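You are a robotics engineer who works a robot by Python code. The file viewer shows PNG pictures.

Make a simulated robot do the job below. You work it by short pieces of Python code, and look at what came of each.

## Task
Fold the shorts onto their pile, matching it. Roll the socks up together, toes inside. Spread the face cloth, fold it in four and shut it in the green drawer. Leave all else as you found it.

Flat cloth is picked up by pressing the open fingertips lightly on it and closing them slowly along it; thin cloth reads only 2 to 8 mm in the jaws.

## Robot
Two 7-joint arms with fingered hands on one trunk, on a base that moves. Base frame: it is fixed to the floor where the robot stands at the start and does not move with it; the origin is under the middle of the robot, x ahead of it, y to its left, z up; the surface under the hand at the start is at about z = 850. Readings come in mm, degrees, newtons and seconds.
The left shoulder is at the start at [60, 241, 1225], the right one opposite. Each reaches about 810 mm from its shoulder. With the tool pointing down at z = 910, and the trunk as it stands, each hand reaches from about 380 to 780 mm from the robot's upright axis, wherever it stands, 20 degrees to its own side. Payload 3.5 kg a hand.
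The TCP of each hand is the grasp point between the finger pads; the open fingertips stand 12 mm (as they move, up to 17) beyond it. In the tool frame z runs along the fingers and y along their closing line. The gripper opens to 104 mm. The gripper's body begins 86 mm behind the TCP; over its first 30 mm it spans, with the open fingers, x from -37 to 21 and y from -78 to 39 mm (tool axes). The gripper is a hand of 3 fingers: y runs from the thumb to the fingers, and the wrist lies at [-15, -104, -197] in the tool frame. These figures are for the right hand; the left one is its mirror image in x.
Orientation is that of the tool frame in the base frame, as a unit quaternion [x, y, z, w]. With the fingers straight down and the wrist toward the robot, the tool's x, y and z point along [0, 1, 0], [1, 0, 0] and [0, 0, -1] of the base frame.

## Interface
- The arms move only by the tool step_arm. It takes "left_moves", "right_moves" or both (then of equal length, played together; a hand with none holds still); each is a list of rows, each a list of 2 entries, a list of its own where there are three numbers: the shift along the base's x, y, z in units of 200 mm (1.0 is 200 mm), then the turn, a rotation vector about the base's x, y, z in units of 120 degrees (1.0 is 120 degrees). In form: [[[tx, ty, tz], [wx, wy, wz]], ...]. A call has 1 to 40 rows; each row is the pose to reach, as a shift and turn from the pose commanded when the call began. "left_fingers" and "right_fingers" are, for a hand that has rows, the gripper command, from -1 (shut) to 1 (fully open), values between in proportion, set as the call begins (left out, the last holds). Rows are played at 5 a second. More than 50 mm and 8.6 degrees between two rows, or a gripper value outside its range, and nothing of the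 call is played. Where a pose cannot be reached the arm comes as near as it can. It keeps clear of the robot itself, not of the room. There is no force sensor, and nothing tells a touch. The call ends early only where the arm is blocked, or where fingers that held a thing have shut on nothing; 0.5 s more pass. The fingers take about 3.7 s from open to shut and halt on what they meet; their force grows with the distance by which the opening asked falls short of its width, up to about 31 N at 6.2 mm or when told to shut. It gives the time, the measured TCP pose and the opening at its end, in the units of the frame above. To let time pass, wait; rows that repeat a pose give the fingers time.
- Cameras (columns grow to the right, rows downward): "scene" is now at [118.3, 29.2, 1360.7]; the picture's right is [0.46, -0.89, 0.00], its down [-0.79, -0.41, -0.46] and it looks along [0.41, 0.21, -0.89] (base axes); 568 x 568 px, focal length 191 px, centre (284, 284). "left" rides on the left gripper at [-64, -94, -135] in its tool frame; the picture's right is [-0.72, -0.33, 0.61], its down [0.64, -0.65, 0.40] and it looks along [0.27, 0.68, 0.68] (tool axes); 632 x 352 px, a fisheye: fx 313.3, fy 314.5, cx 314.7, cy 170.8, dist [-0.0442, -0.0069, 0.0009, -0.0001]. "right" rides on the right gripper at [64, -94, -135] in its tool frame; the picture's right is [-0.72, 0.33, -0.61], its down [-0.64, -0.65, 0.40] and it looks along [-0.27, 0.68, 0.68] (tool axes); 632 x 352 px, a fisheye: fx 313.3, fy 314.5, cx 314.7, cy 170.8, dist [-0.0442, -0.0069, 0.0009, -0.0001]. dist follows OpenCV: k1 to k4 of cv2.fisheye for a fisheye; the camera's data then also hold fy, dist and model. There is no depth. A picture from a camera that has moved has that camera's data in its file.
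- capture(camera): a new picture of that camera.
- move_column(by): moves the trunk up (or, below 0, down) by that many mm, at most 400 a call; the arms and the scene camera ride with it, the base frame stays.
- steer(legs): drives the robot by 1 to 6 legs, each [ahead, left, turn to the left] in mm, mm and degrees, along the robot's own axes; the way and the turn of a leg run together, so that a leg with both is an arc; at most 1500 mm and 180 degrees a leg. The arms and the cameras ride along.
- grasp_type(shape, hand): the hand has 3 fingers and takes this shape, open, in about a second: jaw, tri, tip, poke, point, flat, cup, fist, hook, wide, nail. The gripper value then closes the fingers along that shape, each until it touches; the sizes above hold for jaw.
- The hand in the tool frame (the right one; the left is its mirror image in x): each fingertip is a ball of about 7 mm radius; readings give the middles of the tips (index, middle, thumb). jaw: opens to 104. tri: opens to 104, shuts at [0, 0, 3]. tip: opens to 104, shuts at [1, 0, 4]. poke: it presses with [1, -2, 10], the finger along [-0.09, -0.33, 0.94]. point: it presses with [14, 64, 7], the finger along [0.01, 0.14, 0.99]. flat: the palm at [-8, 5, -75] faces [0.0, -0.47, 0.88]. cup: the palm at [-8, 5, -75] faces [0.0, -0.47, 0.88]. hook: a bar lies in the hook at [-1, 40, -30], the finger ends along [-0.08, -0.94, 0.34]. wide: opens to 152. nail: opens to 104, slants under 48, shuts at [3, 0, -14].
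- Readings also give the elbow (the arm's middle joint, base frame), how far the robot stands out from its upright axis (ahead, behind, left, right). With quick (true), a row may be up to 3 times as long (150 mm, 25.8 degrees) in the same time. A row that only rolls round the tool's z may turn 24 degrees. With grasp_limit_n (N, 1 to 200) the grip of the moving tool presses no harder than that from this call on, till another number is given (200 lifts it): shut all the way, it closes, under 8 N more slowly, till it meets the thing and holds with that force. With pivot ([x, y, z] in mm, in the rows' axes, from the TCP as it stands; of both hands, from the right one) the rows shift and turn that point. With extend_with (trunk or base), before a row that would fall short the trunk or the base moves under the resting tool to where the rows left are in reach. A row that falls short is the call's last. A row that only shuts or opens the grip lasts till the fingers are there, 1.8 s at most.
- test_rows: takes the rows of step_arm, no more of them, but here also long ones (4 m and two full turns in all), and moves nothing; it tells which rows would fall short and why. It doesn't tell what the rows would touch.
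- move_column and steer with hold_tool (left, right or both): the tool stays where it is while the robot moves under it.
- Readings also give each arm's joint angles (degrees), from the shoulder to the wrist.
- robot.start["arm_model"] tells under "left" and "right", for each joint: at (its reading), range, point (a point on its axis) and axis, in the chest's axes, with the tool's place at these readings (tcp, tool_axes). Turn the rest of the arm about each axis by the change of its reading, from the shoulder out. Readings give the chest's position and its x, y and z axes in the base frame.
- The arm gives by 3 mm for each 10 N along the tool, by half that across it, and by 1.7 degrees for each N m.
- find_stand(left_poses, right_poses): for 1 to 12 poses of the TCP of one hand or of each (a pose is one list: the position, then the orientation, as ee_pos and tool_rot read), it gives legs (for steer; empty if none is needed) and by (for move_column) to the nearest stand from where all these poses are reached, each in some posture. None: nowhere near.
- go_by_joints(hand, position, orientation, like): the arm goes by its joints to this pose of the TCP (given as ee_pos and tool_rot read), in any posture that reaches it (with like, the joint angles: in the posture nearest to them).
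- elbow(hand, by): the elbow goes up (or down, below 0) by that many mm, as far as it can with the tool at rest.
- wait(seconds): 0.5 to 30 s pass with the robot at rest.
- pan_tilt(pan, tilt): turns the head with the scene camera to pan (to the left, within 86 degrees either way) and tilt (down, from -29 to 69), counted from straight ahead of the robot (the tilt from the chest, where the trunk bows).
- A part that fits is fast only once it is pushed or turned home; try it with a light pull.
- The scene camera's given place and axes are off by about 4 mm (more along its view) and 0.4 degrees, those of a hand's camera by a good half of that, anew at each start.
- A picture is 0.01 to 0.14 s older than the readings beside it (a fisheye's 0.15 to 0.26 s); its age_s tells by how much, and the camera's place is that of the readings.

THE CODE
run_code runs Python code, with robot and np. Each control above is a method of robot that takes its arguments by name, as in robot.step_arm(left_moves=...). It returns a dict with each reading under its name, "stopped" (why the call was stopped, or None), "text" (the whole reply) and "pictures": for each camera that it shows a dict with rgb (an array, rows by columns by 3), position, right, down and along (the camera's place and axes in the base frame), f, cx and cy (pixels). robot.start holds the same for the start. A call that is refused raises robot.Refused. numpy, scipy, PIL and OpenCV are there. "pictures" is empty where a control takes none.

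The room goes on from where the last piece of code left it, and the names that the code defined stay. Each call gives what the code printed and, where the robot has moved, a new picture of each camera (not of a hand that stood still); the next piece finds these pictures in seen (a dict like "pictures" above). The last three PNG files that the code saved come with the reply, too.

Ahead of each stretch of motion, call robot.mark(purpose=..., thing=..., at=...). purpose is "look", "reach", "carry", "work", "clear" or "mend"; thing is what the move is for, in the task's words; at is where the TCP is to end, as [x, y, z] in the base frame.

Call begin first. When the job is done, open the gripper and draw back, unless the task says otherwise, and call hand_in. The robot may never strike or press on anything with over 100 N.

Request:
begin()

```text
The code runs in /workdir/runs/start0.
time_s: 0.0
left_ee_pos: [320.9, 358.7, 907.2]
left_tool_rot: [0.706, 0.708, 0.001, 0.0]
left_opening: 103.7
left_shape: jaw
left_fingertips: [[-6.0, 57.2, 2.5], [11.5, 58.8, 4.2], [0.1, -59.3, 2.4]]
left_joint angles: [-24.3, 34.8, 25.9, 143.3, 37.5, -79.0, 14.4]
left_elbow: [-41.0, 423.0, 1005.0]
right_ee_pos: [560.6, -85.0, 950.9]
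right_tool_rot: [0.707, 0.707, 0.0, 0.0]
right_opening: 103.7
right_shape: jaw
right_fingertips: [[6.5, 58.3, 2.9], [-11.1, 59.7, 3.5], [0.1, -58.7, 1.8]]
right_joint angles: [74.9, 25.9, -76.3, 97.0, 37.1, -81.9, 68.4]
right_elbow: [326.0, -347.0, 1128.0]
trunk travel left (down, up): [-321.0, 433.0]
robot x, y, heading: [0.5, -1.5, -0.0]
stands out: [640.0, 240.0, 500.0, 410.0]
chest position: [39.9, -0.0, 1227.3]
chest axes: [[0.9938, 0.0, -0.1109], [0.0, 1.0, 0.0], [0.1109, 0.0, 0.9938]]
head pan, tilt: [27.2, 62.9]
at 0 s; pictures: scene, right, left
```

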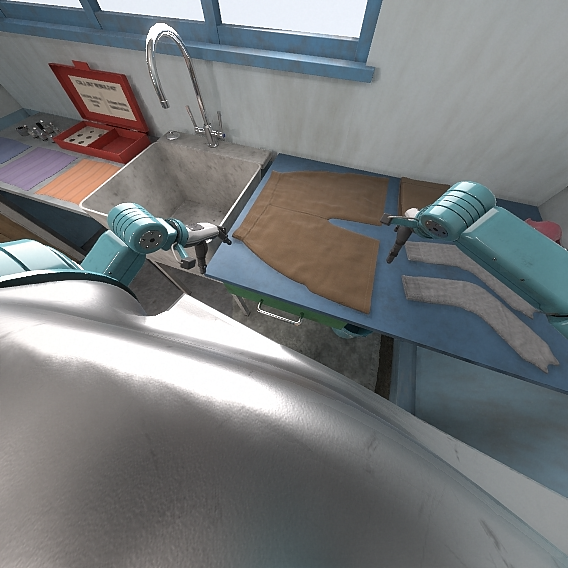

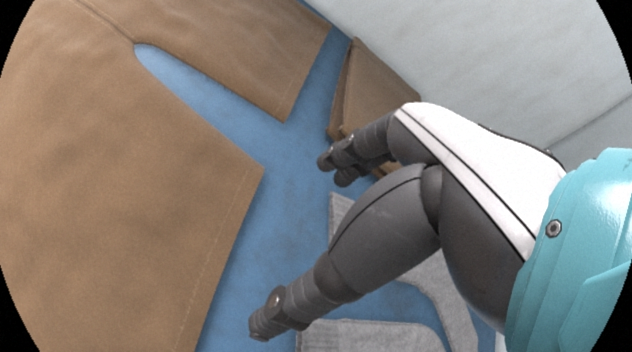

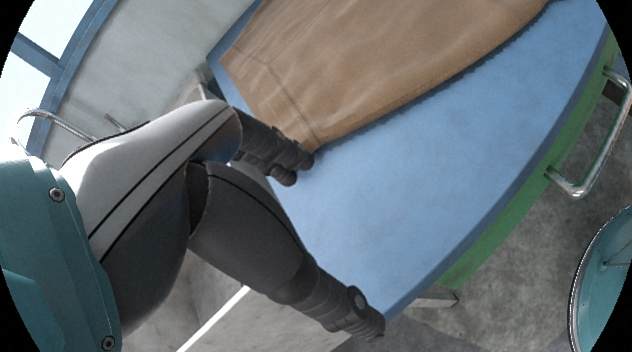

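```python
import numpy as np, cv2
from PIL import Image
print(robot.start.keys())
for k,v in robot.start['pictures'].items():
    print(k,{a:(b if a!='rgb' else b.shape) for a,b in v.items()})
print(robot.start['arm_model'])
print([m for m in dir(robot) if not m.startswith('_')])
def save(img,name,s=2):
    im=Image.fromarray(img); im=im.resize((int(im.width*s),int(im.height*s)),Image.LANCZOS); im.save(name)
save(robot.start['pictures']['scene']['rgb'][100:420,150:568],'a.png',3)
```

```text
dict_keys(['stopped', 'text', 'time_s', 'left_ee_pos', 'left_tool_rot', 'left_opening', 'left_shape', 'left_fingertips', 'left_joint angles', 'left_elbow', 'right_ee_pos', 'right_tool_rot', 'right_opening', 'right_shape', 'right_fingertips', 'right_joint angles', 'right_elbow', 'trunk travel left (down, up)', 'robot x, y, heading', 'stands out', 'chest position', 'chest axes', 'head pan, tilt', 'pictures', 'arm_model'])
scene {'position': array([ 118.3,   29.2, 1360.7]), 'right': array([ 0.4572, -0.8894,  0.    ]), 'down': array([-0.7918, -0.407 , -0.4554]), 'along': array([ 0.4051,  0.2082, -0.8903]), 'f': 190.9, 'cx': 284.0, 'cy': 284.0, 'age_s': 0.105, 'rgb': (568, 568, 3)}
right {'position': array([ 465.8,  -19.2, 1085.8]), 'right': array([ 0.3279, -0.7171,  0.615 ]), 'down': array([-0.6514, -0.6431, -0.4026]), 'along': array([ 0.6842, -0.2686, -0.678 ]), 'f': 313.3, 'cx': 314.7, 'cy': 170.8, 'fy': 314.5, 'dist': array([-0.0442, -0.0069,  0.0009, -0.0001]), 'model': 'fisheye', 'age_s': 0.2, 'rgb': (352, 632, 3)}
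left {'position': array([ 226.9,  293.2, 1041.6]), 'right': array([-0.3224, -0.7204, -0.614 ]), 'down': array([-0.6549,  0.6381, -0.4049]), 'along': array([ 0.6835,  0.2716, -0.6776]), 'f': 313.3, 'cx': 314.7, 'cy': 170.8, 'fy': 314.5, 'dist': array([-0.0442, -0.0069,  0.0009, -0.0001]), 'model': 'fisheye', 'age_s': 0.206, 'rgb': (352, 632, 3)}
{'left': {'at': [-24.32, 34.81, 25.91, 143.34, 37.45, -79.01, 14.43], 'range': [[-66.0, 170.0], [-23.0, 147.0], [-147.0, 147.0], [2.0, 144.0], [-164.0, 164.0], [-115.0, 115.0], [-172.0, 172.0]], 'point': [[20.0, 173.5, 0.0], [20.0, 240.5, 0.0], [-10.6, 292.2, -67.7], [-55.5, 423.0, -229.8], [33.2, 419.4, -200.0], [188.8, 373.2, -102.6], [226.6, 373.3, -142.6]], 'axis': [[0.0, -1.0, 0.0], [0.9112, 0.0, -0.4119], [0.3382, -0.5709, 0.7481], [0.1866, -0.7385, -0.6479], [-0.822, 0.2438, -0.5146], [-0.179, -0.9685, -0.1729], [-0.6874, -0.0026, 0.7263]], 'slides': [False, False, False, False, False, False, False], 'tcp': [314.7, 358.7, -287.0], 'tool_axes': [[-0.0021, 1.0, 0.0016], [0.9937, 0.0019, 0.1119], [0.1119, 0.0018, -0.9937]]}, 'right': {'at': [74.95, 25.87, -76.26, 97.02, 37.12, -81.92, 68.43], 'range': [[-66.0, 170.0], [-23.0, 147.0], [-147.0, 147.0], [2.0, 144.0], [-164.0, 164.0], [-115.0, 115.0], [-172.0, 172.0]], 'point': [[20.0, -173.5, 0.0], [20.0, -240.5, 0.0], [98.6, -280.0, -21.1], [295.6, -347.0, -67.0], [354.2, -274.3, -60.2], [422.6, -100.0, -32.4], [460.3, -100.0, -72.4]], 'axis': [[0.0, -1.0, 0.0], [-0.2597, 0.0, -0.9657], [0.8689, -0.4363, -0.2336], [0.1522, -0.2137, 0.965], [0.3612, 0.9208, 0.1469], [0.6765, -0.3672, 0.6383], [0.6862, -0.0003, -0.7274]], 'slides': [False, False, False, False, False, False, False], 'tcp': [548.1, -85.0, -216.9], 'tool_axes': [[0.0, 1.0, -0.0005], [0.9939, 0.0001, 0.1102], [0.1102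, -0.0005, -0.9939]]}}
['Refused', 'start']
at 0 s; pictures: a.png
```

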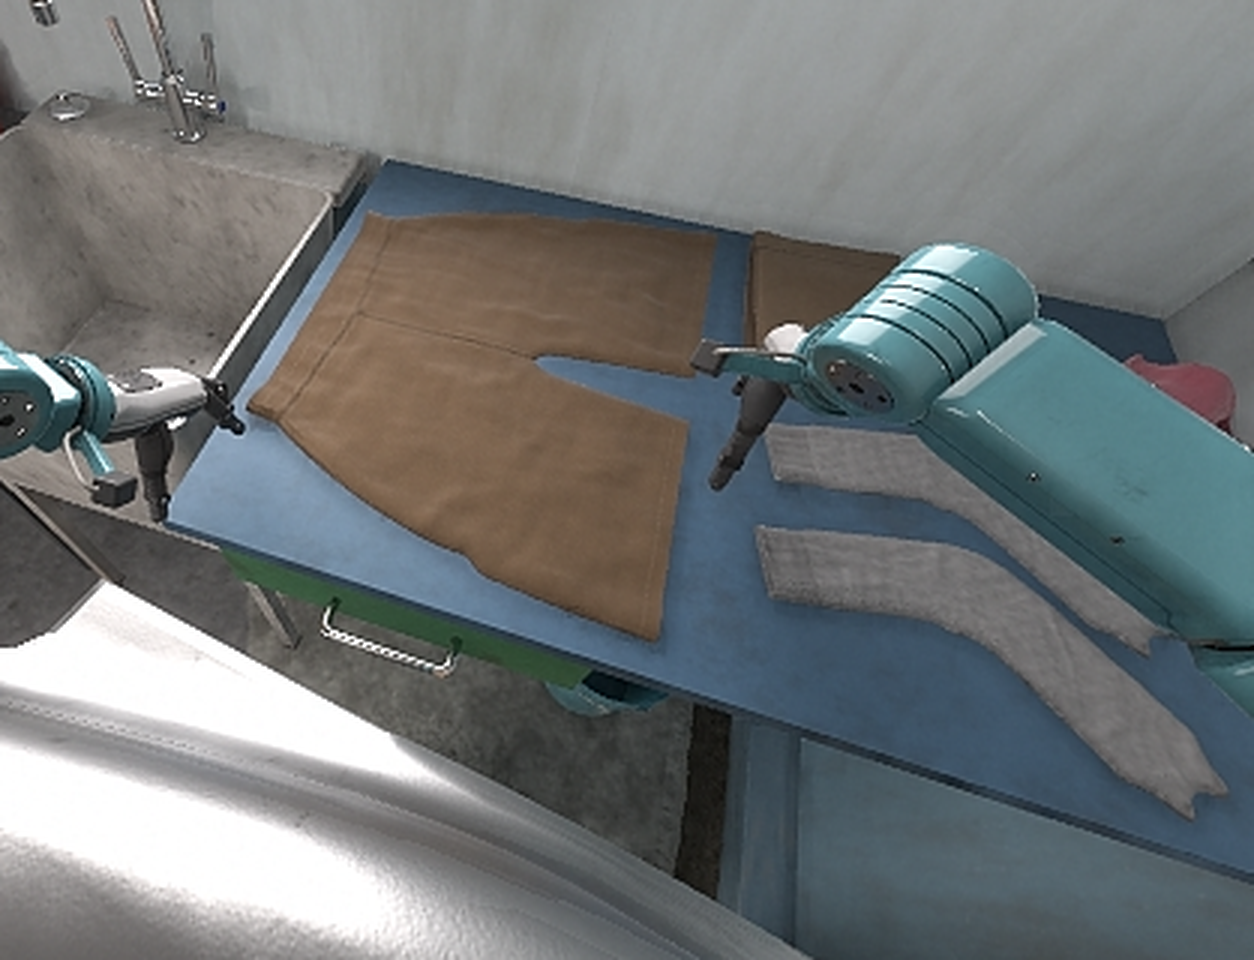

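```python
from scipy.spatial.transform import Rotation as Rot, Slerp
def proj(c,P):
    P=np.asarray(P,float); d=P-c['position']
    x=d@c['right']; y=d@c['down']; z=d@c['along']
    if c.get('model')=='fisheye':
        r=np.hypot(x,y); th=np.arctan2(r,z); k=c['dist']
        td=th*(1+k[0]*th**2+k[1]*th**4+k[2]*th**6+k[3]*th**8)
        s=td/np.maximum(r,1e-9)
        u=c['cx']+c['f']*x*s; v=c['cy']+c['fy']*y*s
        bad=th>1.3
    else:
        zz=np.maximum(z,1e-6); u=c['cx']+c['f']*x/zz; v=c['cy']+c['f']*y/zz; bad=z<=0
    return np.stack([np.where(bad,-1e4,u),np.where(bad,-1e4,v)],-1)
def ray(c,u,v):
    if c.get('model')=='fisheye':
        a=(u-c['cx'])/c['f']; b=(v-c['cy'])/c['fy']; td=np.hypot(a,b); th=td; k=c['dist']
        for i in range(20): th=td/(1+k[0]*th**2+k[1]*th**4+k[2]*th**6+k[3]*th**8)
        s=np.sin(th)/max(td,1e-9); d=c['right']*a*s+c['down']*b*s+c['along']*np.cos(th)
    else:
        d=c['right']*(u-c['cx'])/c['f']+c['down']*(v-c['cy'])/c['f']+c['along']
    return d/np.linalg.norm(d)
def onz(c,u,v,z=850):
    d=ray(c,u,v); return c['position']+d*(z-c['position'][2])/d[2]
def tri(obs):
    A=np.zeros((3,3));b=np.zeros(3)
    for c,u,v in obs:
        d=ray(c,u,v);M=np.eye(3)-np.outer(d,d);A+=M;b+=M@c['position']
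    P=np.linalg.solve(A,b)
    return P,[np.linalg.norm(np.cross(P-c['position'],ray(c,u,v))) for c,u,v in obs]
def ortho(c,name,xr=(200,900),yr=(-700,500),z=850,s=1.0,grid=50,pts=(),gain=1.0):
    H=int((xr[1]-xr[0])*s);W=int((yr[1]-yr[0])*s)
    X=xr[1]-(np.arange(H)+.5)/s;Y=yr[1]-(np.arange(W)+.5)/s
    YY,XX=np.meshgrid(Y,X);P=np.stack([XX,YY,np.full_like(XX,z)],-1)
    uv=proj(c,P).astype(np.float32)
    im=cv2.remap(c['rgb'],uv[...,0],uv[...,1],cv2.INTER_CUBIC)
    im=np.clip(im.astype(float)*gain,0,255).astype(np.uint8)
    raw=im.copy()
    if grid:
        ov=im.copy()
        for x in range(int(np.ceil(xr[0]/grid)*grid),xr[1]+1,grid):
            r=int((xr[1]-x)*s);cv2.line(ov,(0,r),(W,r),(255,255,0),1)
        for y in range(int(np.ceil(yr[0]/grid)*grid),yr[1]+1,grid):
            q=int((yr[1]-y)*s);cv2.line(ov,(q,0),(q,H),(255,255,0),1)
        im=cv2.addWeighted(ov,.25,im,.75,0)
        for x in range(int(np.ceil(xr[0]/grid)*grid),xr[1]+1,grid):
            r=int((xr[1]-x)*s);cv2.putText(im,str(x),(2,r-2),0,.4,(255,255,0),1)
        for y in range(int(np.ceil(yr[0]/grid)*grid),yr[1]+1,grid):
            q=int((yr[1]-y)*s);cv2.putText(im,str(y),(q+2,12),0,.4,(255,255,0),1)
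    for p in pts: cv2.circle(im,(int((yr[1]-p[1])*s),int((xr[1]-p[0])*s)),3,(255,0,0),-1)
    if name: Image.fromarray(im).save(name)
    return raw
S0=robot.start['pictures']
ortho(S0['scene'],'a.png',s=1.2)
ortho(S0['right'],'b.png',xr=(350,900),yr=(-450,300),s=1.5)
ortho(S0['left'],'c.png',xr=(200,900),yr=(-100,500),s=1.3)
```

```text
at 0 s; pictures: a.png, b.png, c.png
```

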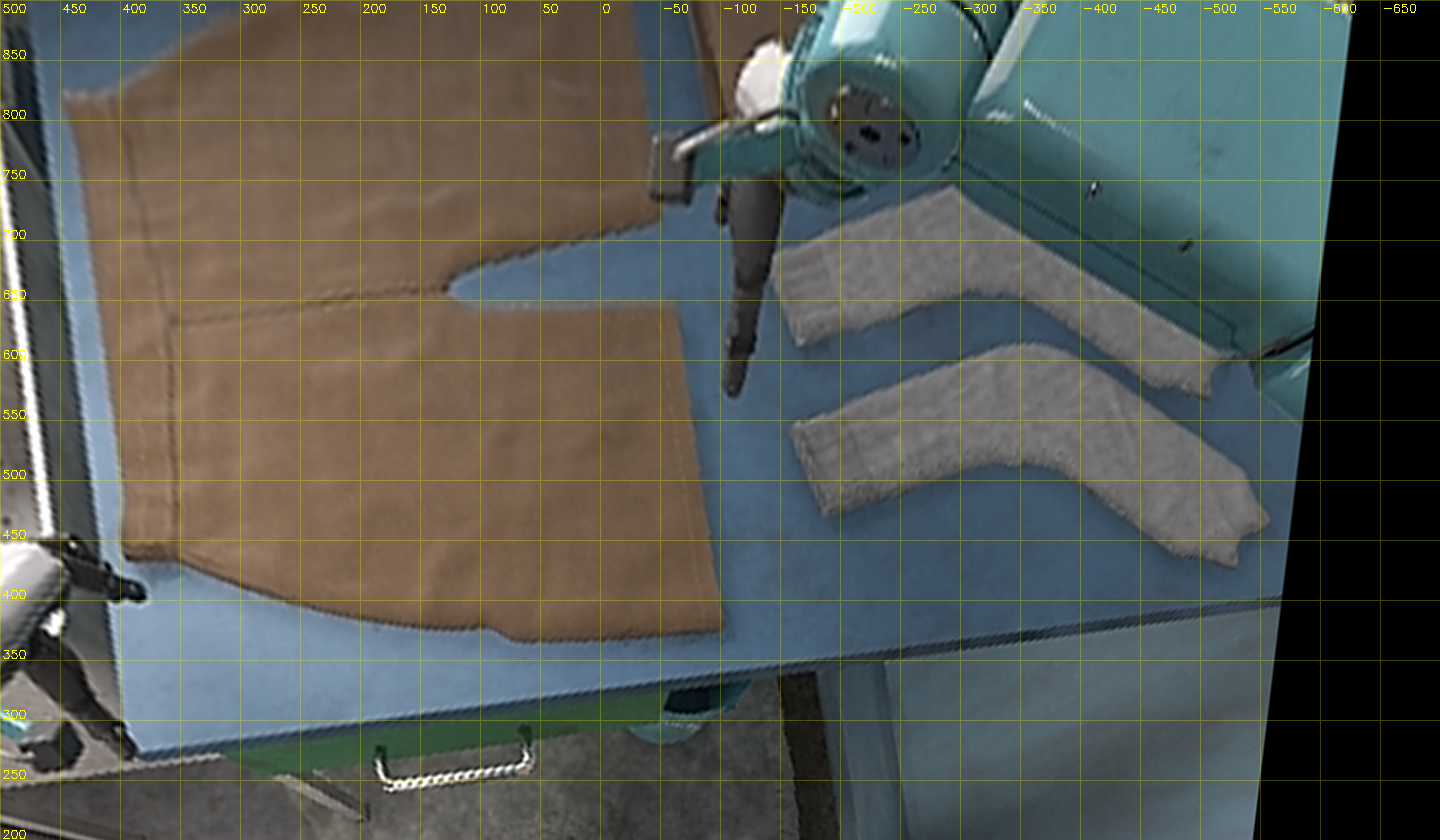

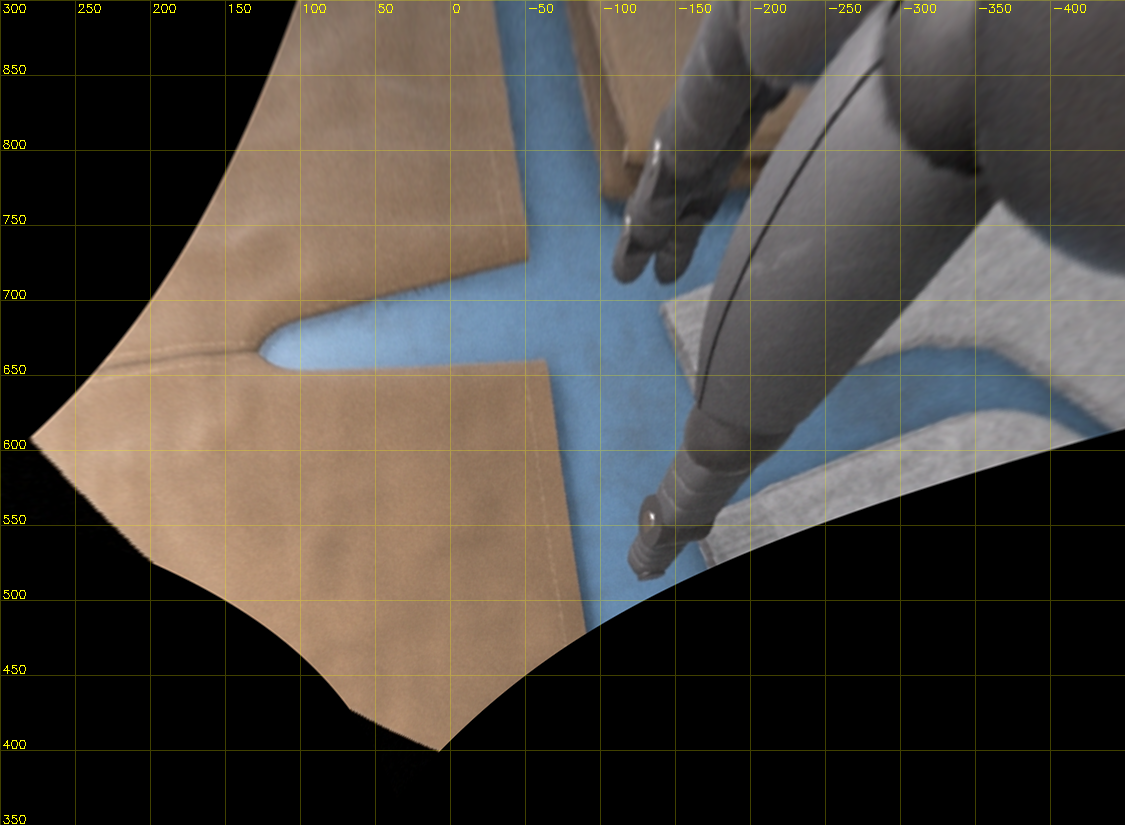

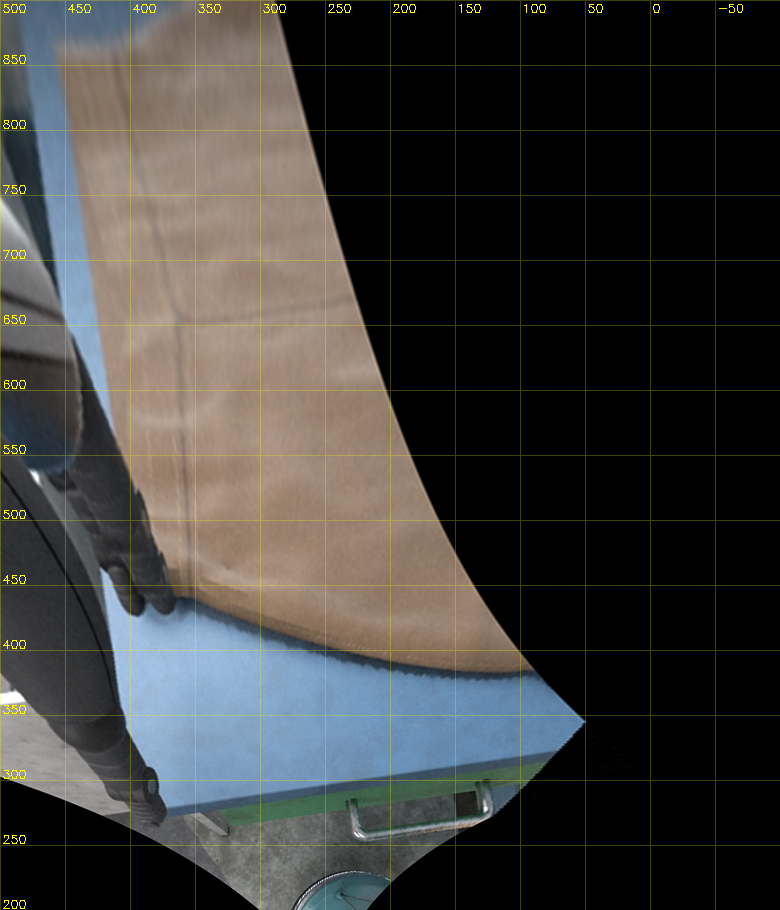

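```python
robot.mark(purpose="look",thing="pile of shorts, socks and face cloth",at=[560,-85,951])
r=robot.pan_tilt(pan=-35,tilt=48)
S1=r['pictures']['scene']
print(r['text'])
ortho(S1,'a.png',xr=(200,1200),yr=(-1200,500),s=0.9)
save(S1['rgb'],'b.png',2)
```

```text
Traceback (most recent call last):
  File "code3", line 4, in <module>
    S1=r['pictures']['scene']
       ~~~~~~~~~~~~~^^^^^^^^^
KeyError: 'scene'
at 2 s; pictures: scene
```

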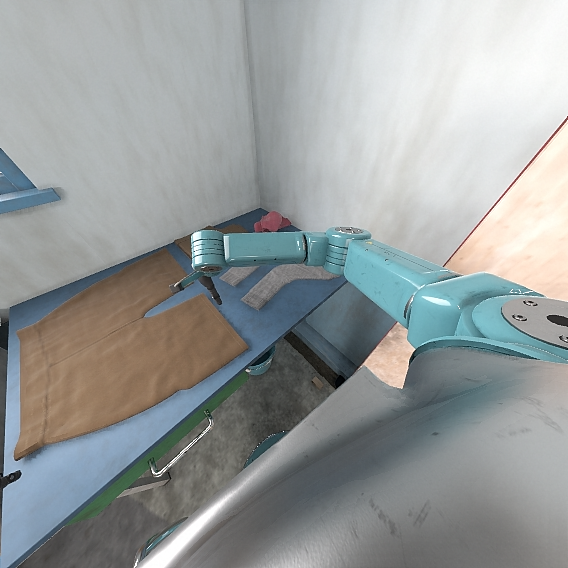

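```python
S1=seen['scene']
print(r['text'])
ortho(S1,'a.png',xr=(200,1200),yr=(-1000,550),s=0.9)
save(S1['rgb'][170:400,130:400],'b.png',4)
ortho(S0['scene'],'c.png',xr=(200,1200),yr=(-1000,550),s=0.9)
```

```text
time_s: 1.7
left_ee_pos: [320.9, 358.7, 907.2]
left_tool_rot: [0.706, 0.708, 0.001, 0.0]
left_opening: 103.7
left_shape: jaw
left_fingertips: [[-6.0, 57.2, 2.5], [11.5, 58.8, 4.2], [0.1, -59.3, 2.4]]
left_joint angles: [-24.3, 34.8, 25.9, 143.3, 37.5, -79.0, 14.4]
left_elbow: [-41.0, 423.0, 1005.0]
right_ee_pos: [560.6, -85.0, 950.9]
right_tool_rot: [0.707, 0.707, 0.0, 0.0]
right_opening: 103.7
right_shape: jaw
right_fingertips: [[6.5, 58.3, 2.9], [-11.1, 59.7, 3.5], [0.1, -58.7, 1.8]]
right_joint angles: [74.9, 25.9, -76.3, 97.0, 37.1, -81.9, 68.4]
right_elbow: [326.0, -347.0, 1128.0]
trunk travel left (down, up): [-321.0, 433.0]
robot x, y, heading: [0.5, -1.5, -0.0]
stands out: [640.0, 240.0, 500.0, 410.0]
chest position: [39.9, -0.0, 1227.3]
chest axes: [[0.9938, 0.0, -0.1109], [0.0, 1.0, 0.0], [0.1109, 0.0, 0.9938]]
head pan, tilt: [-35.0, 47.9]
at 2 s; pictures: a.png, b.png, c.png
```

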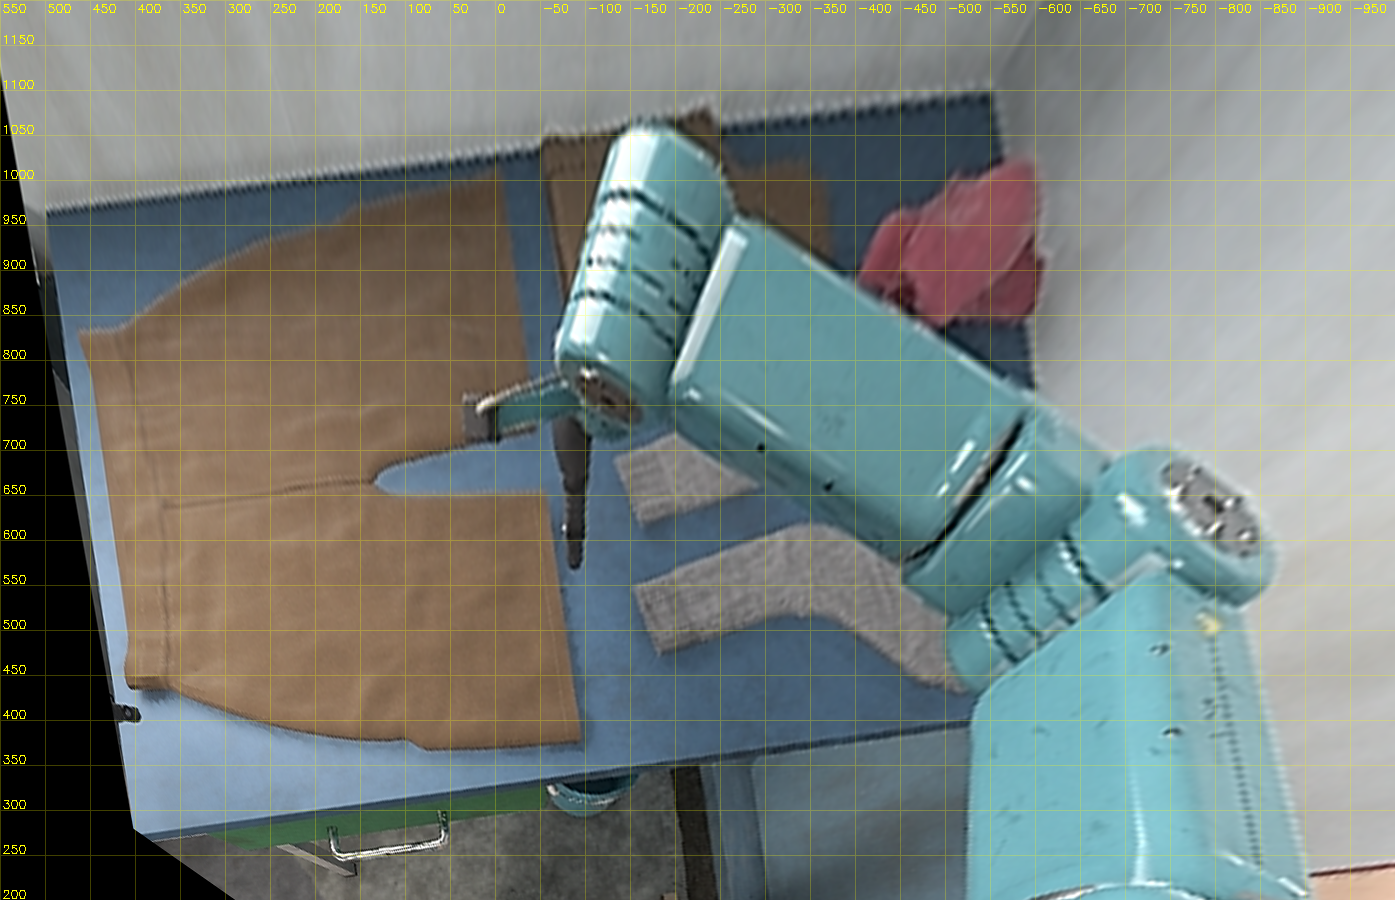

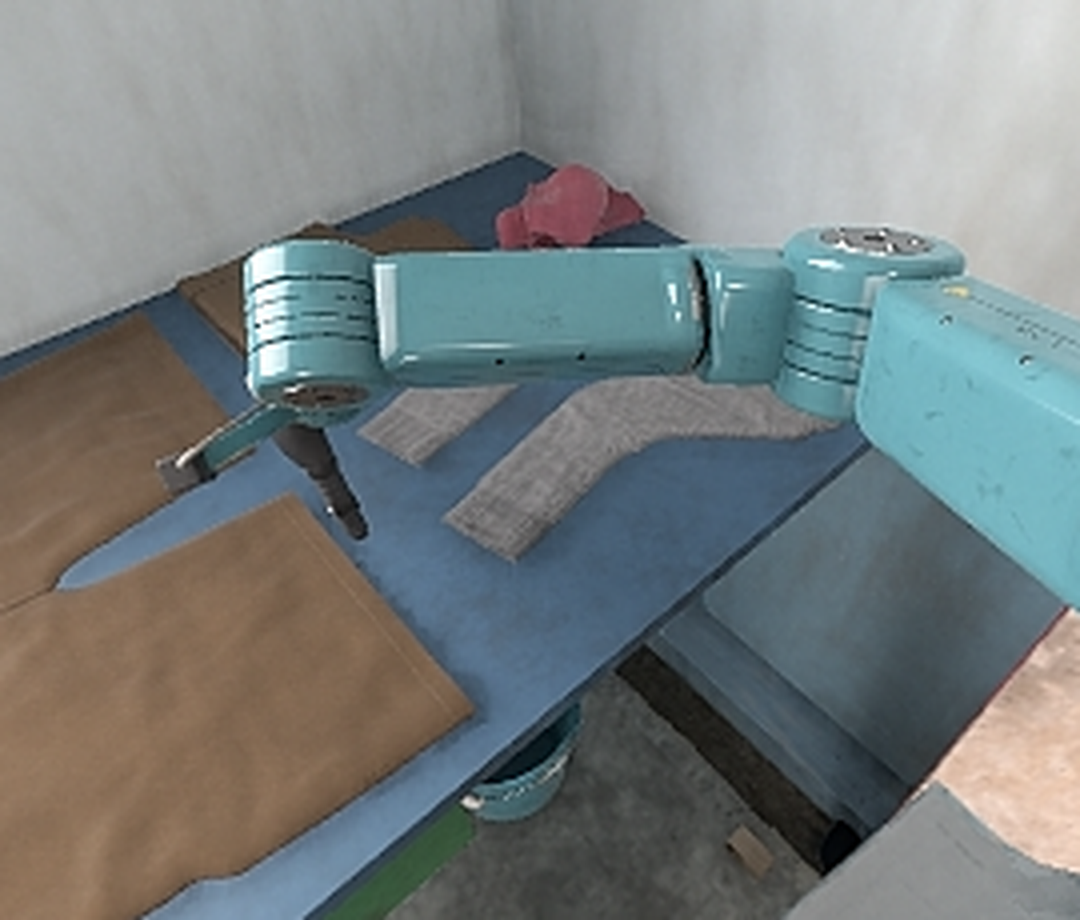

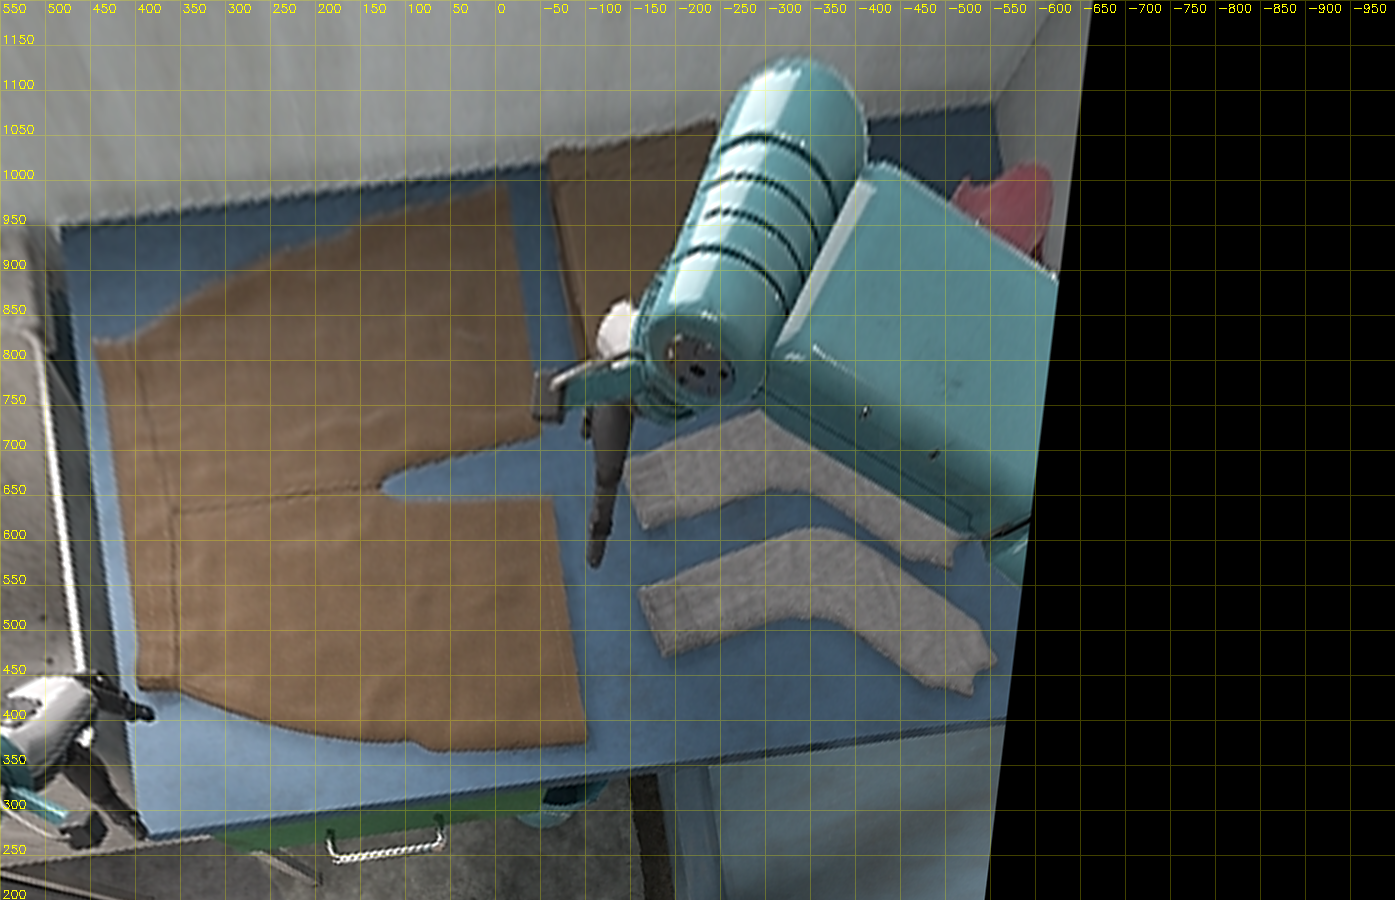

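```python
for n,(u,v) in dict(w1=(270,433),w1b=(245,465),w2=(185,519),w2b=(140,555),bucket=(262,375)).items():
    print(n,[onz(S1,u,v,z).round() for z in (0,100,200,300)])
print('leg',onz(S1,168,482,0), onz(S0['scene'],248,315,0), 'wall foot',onz(S1,283,338,0),onz(S1,338,390,0))
D=[0.7071,0.7071,0,0]
for lp,rp in [([820,430,860],[980,10,860]),([450,390,860],[390,-70,860]),([1000,-80,900],[1020,-230,900])]:
    try:
        q=robot.find_stand(left_poses=[lp+D],right_poses=[rp+D]); print(q['text'])
    except Exception as e: print(e)
q=robot.test_rows(right_moves=[[[(980-560)/200,95/200,-90/200],[0,0,0]]]); print(q['text'])
```

```text
w1 [array([254., -37.,   0.]), array([245., -38., 100.]), array([236., -38., 200.]), array([226., -39., 300.])]
w1b [array([217., 141.,   0.]), array([210., 128., 100.]), array([204., 114., 200.]), array([197., 100., 300.])]
w2 [array([213., 451.,   0.]), array([207., 415., 100.]), array([200., 379., 200.]), array([194., 343., 300.])]
w2b [array([223., 637.,   0.]), array([216., 587., 100.]), array([209., 538., 200.]), array([202., 488., 300.])]
bucket [array([ 550., -159.,    0.]), array([ 519., -151.,  100.]), array([ 488., -142.,  200.]), array([ 458., -134.,  300.])]
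leg [382.85322176 486.90118678   0.        ] [386.84343332 466.41706158   0.        ] wall foot [ 689.71308871 -430.02965496    0.        ] [ 187.96011226 -515.86246156    0.        ]
legs: None
by: None
legs: []
by: 0.0
legs: None
by: None
right hand would fall short: row 1 (row 1: the arm is stretched; short by 284.0 mm and 0.0 degrees; no clear posture reaches the last pose from here; it does with the base 300.0 mm ahead and 0.0 to the left and the trunk moved by -150.0; with extend_with the robot looks for a place from which the rows are in reach)
right fingertips at the last pose, as now bent (base frame): [[1039.0, 16.0, 858.0], [1040.0, -1.0, 857.0], [922.0, 10.0, 859.0]]
at 2 s; pictures: scene
```

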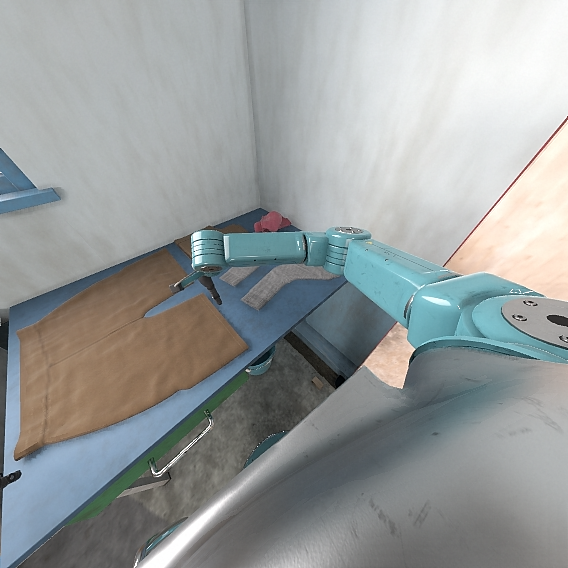

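```python
save(S1['rgb'][320:568,60:400],'a.png',4)
save(S0['left']['rgb'][0:352,380:632],'b.png',3)
print([onz(S0['left'],572,320,z).round() for z in (0,100,200,300,400,500,600)])
print([onz(S0['left'],625,210,z).round() for z in (0,100,200,300,400,500,600)])
save(S0['scene']['rgb'][200:440,80:450],'c.png',4)
```

```text
[array([ 79., 178.,   0.]), array([ 93., 189., 100.]), array([107., 200., 200.]), array([121., 211., 300.]), array([136., 222., 400.]), array([150., 233., 500.]), array([164., 244., 600.])]
[array([ 209., -190.,    0.]), array([ 211., -143.,  100.]), array([213., -97., 200.]), array([214., -51., 300.]), array([216.,  -4., 400.]), array([218.,  42., 500.]), array([220.,  88., 600.])]
at 2 s; pictures: a.png, b.png, c.png
```

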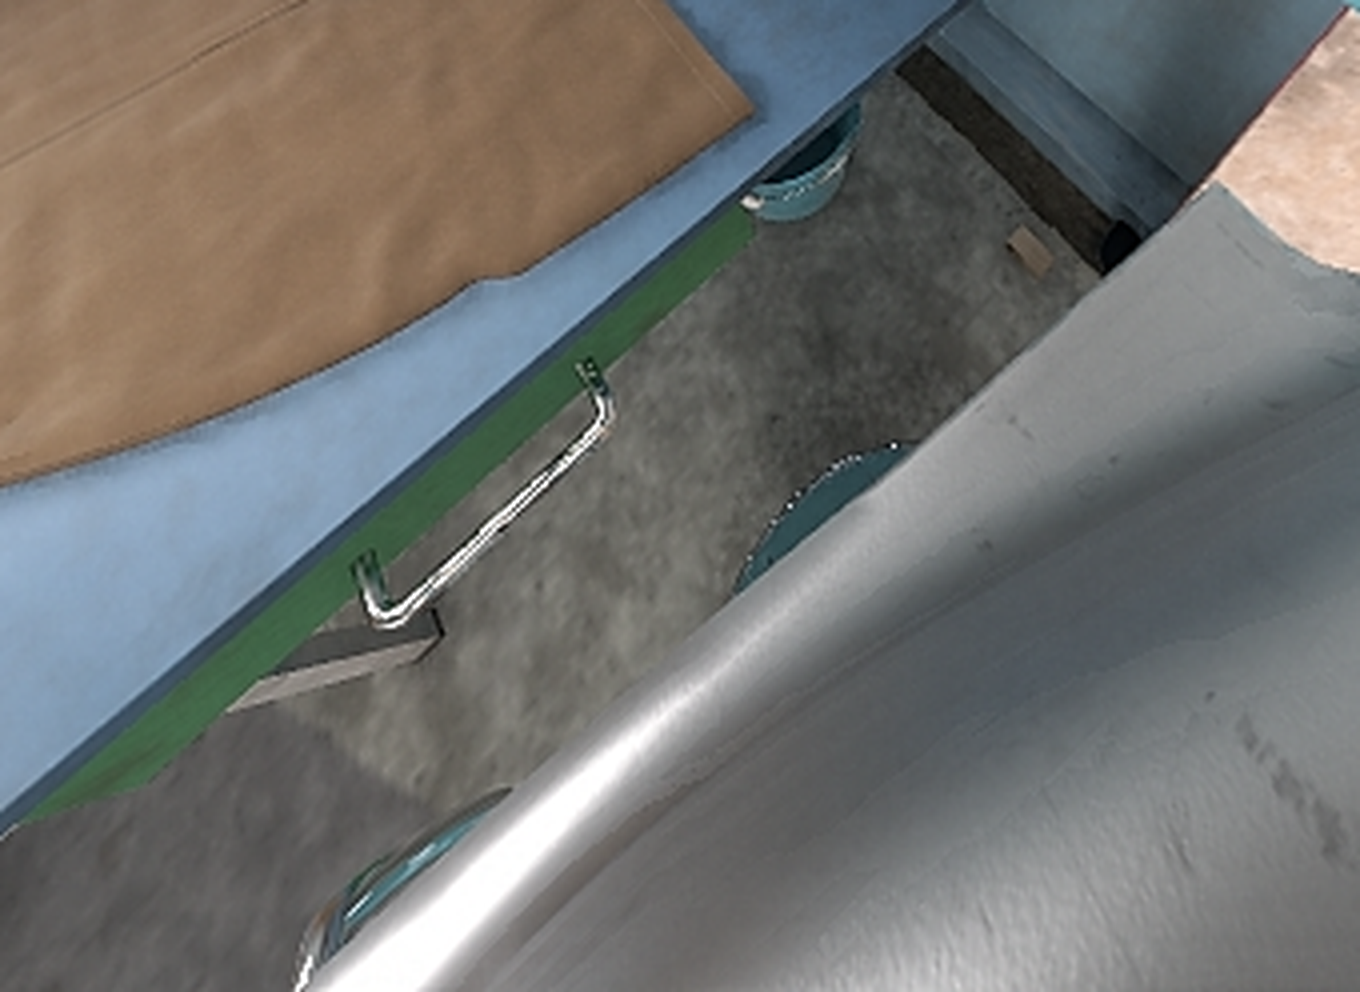

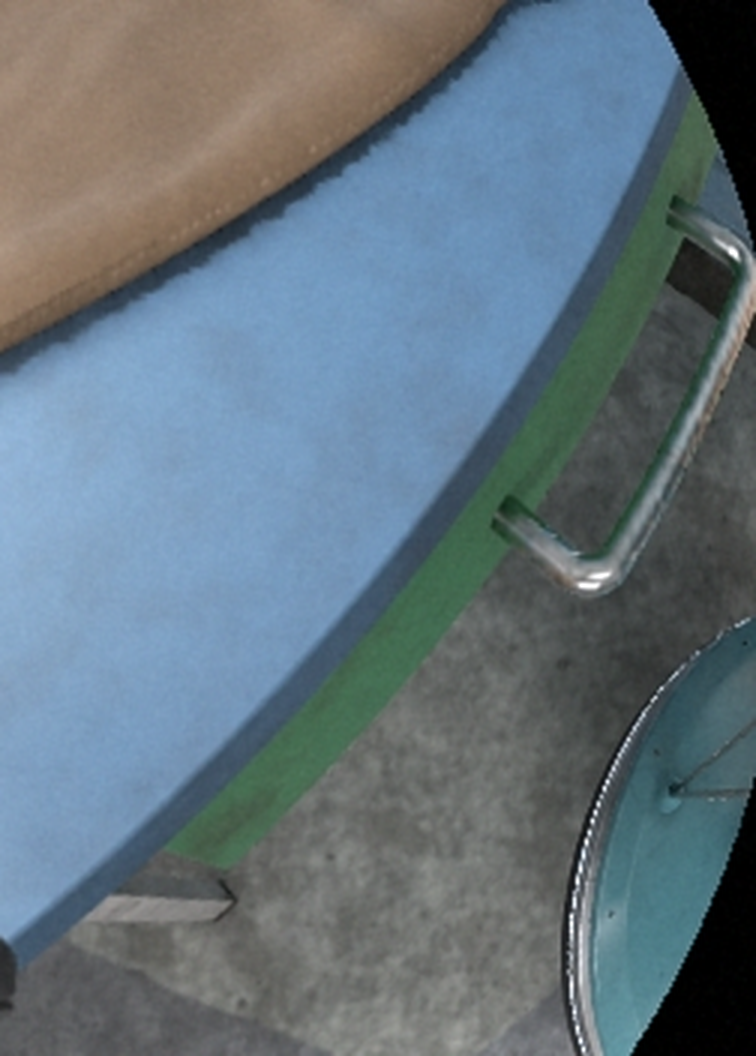

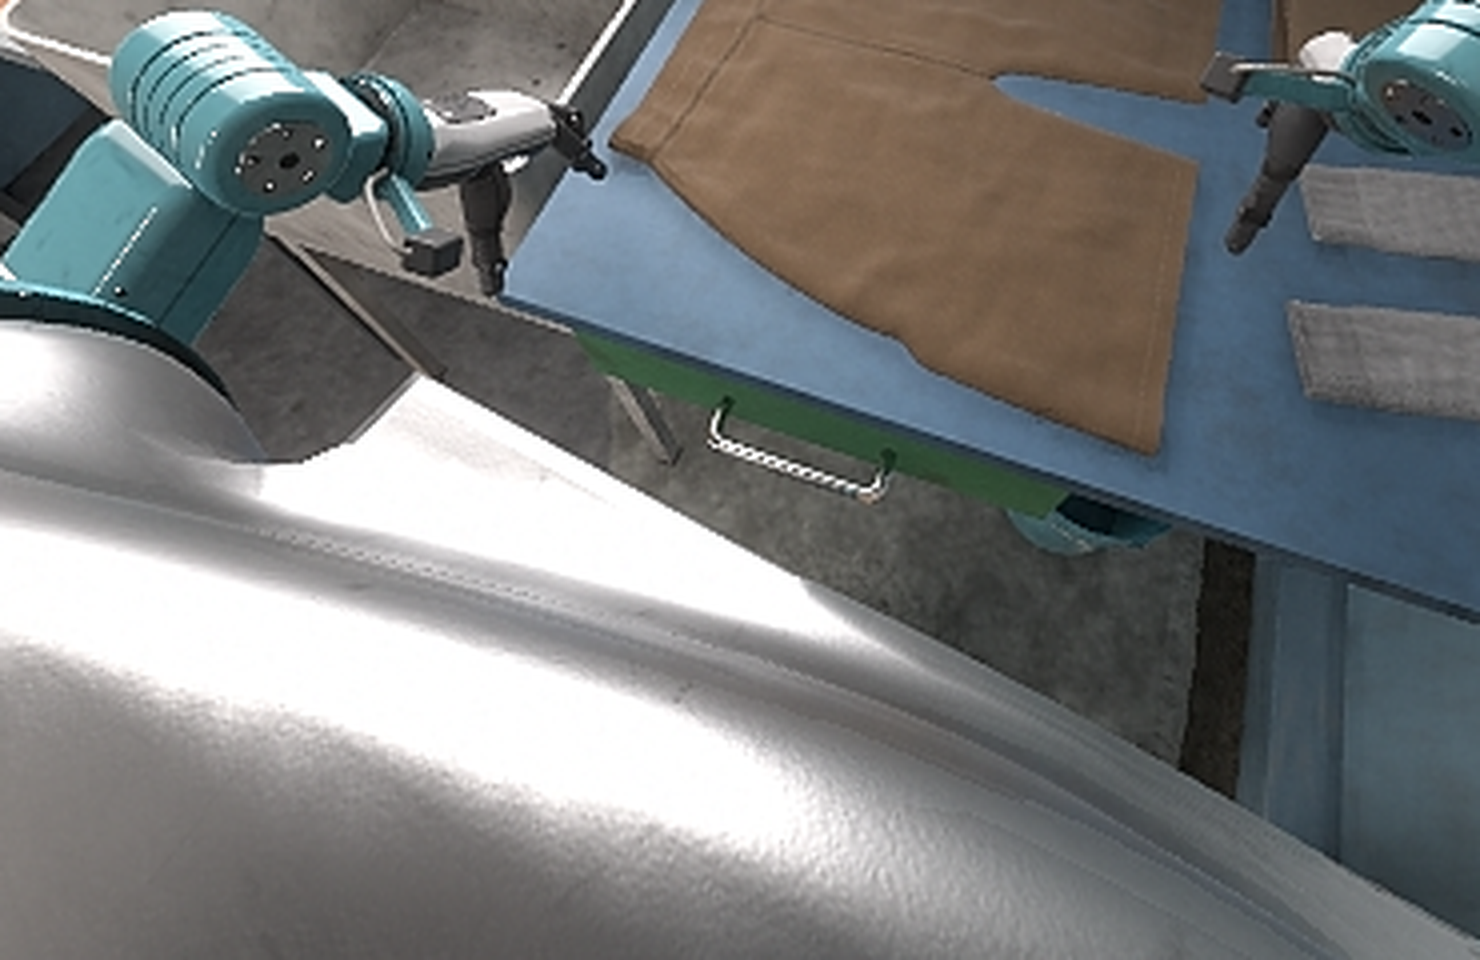

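```python
R0=Rot.from_quat([0.70710678,0.70710678,0,0])
def ori(yaw=0,pitch=0,roll=0):
    # yaw about base z; pitch>0: fingers lean away from the wrist side (about tool x); roll about closing line
    return Rot.from_euler('z',yaw,degrees=True)*Rot.from_euler('y',-pitch,degrees=True)*Rot.from_euler('x',roll,degrees=True)*R0
for y in (100,-100,-450):
  for x in (750,800,850,900,950,1000):
    for p in (0,25):
        q=robot.find_stand(right_poses=[[x,y,860]+list(ori(7,p).as_quat())]); print(x,y,p,q['text'].replace('\n',' '))
```

```text
750 100 0 legs: [[150.0, 75.0, 0.0], [0.0, 0.0, 15.0]] by: 0.0
750 100 25 legs: [[0.0, 0.0, 15.0]] by: -200.0
800 100 0 legs: [[150.0, 75.0, 0.0], [0.0, 0.0, 15.0]] by: -100.0
800 100 25 legs: [[150.0, 75.0, 0.0]] by: -100.0
850 100 0 legs: [[150.0, 0.0, 0.0], [0.0, 0.0, 30.0]] by: -100.0
850 100 25 legs: [[150.0, 75.0, 0.0], [0.0, 0.0, 15.0]] by: -100.0
900 100 0 legs: [[150.0, 0.0, 0.0], [0.0, 0.0, 60.0]] by: 0.0
900 100 25 legs: [[75.0, 0.0, 0.0], [0.0, 0.0, 30.0]] by: -200.0
950 100 0 legs: [[150.0, 0.0, 0.0], [0.0, 0.0, 60.0]] by: -100.0
950 100 25 legs: [[150.0, 75.0, 0.0], [0.0, 0.0, 30.0]] by: -100.0
1000 100 0 legs: [[225.0, -75.0, 0.0], [0.0, 0.0, 90.0]] by: 0.0
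1000 100 25 legs: [[150.0, 0.0, 0.0], [0.0, 0.0, 60.0]] by: -100.0
750 -100 0 legs: [[75.0, 0.0, 0.0]] by: -200.0
750 -100 25 legs: [] by: -200.0
800 -100 0 legs: [[150.0, 75.0, 0.0]] by: -100.0
800 -100 25 legs: [] by: -300.0
850 -100 0 legs: [[150.0, 0.0, 0.0], [0.0, 0.0, 15.0]] by: -100.0
850 -100 25 legs: [[150.0, 0.0, 0.0]] by: -100.0
900 -100 0 legs: [[150.0, 0.0, 0.0], [0.0, 0.0, 30.0]] by: -100.0
900 -100 25 legs: [[75.0, 0.0, 0.0], [0.0, 0.0, 15.0]] by: -200.0
950 -100 0 legs: [[150.0, 0.0, 0.0], [0.0, 0.0, 60.0]] by: -100.0
950 -100 25 legs: [[75.0, 0.0, 0.0], [0.0, 0.0, 30.0]] by: -200.0
1000 -100 0 legs: [[225.0, -75.0, 0.0], [0.0, 0.0, 60.0]] by: 0.0
1000 -100 25 legs: [[150.0, 0.0, 0.0], [0.0, 0.0, 60.0]] by: -100.0
750 -450 0 legs: [[150.0, -75.0, 0.0]] by: -100.0
750 -450 25 legs: [[75.0, -75.0, 0.0]] by: -100.0
800 -450 0 legs: [[225.0, -150.0, 0.0]] by: 0.0
800 -450 25 legs: [[75.0, -75.0, 0.0]] by: -200.0
850 -450 0 legs: [[225.0, -150.0, 0.0], [0.0, 0.0, 15.0]] by: 0.0
850 -450 25 legs: [[150.0, -150.0, 0.0]] by: -100.0
900 -450 0 legs: [[225.0, -150.0, 0.0], [0.0, 0.0, 30.0]] by: 0.0
900 -450 25 legs: [[150.0, -150.0, 0.0], [0.0, 0.0, 15.0]] by: -100.0
950 -450 0 legs: [[225.0, -150.0, 0.0], [0.0, 0.0, 30.0]] by: 0.0
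950 -450 25 legs: [[225.0, -150.0, 0.0], [0.0, 0.0, 30.0]] by: 0.0
1000 -450 0 legs: [[225.0, -150.0, 0.0], [0.0, 0.0, 30.0]] by: 0.0
1000 -450 25 legs: [[225.0, -150.0, 0.0], [0.0, 0.0, 30.0]] by: 0.0
at 2 s; pictures: scene
```

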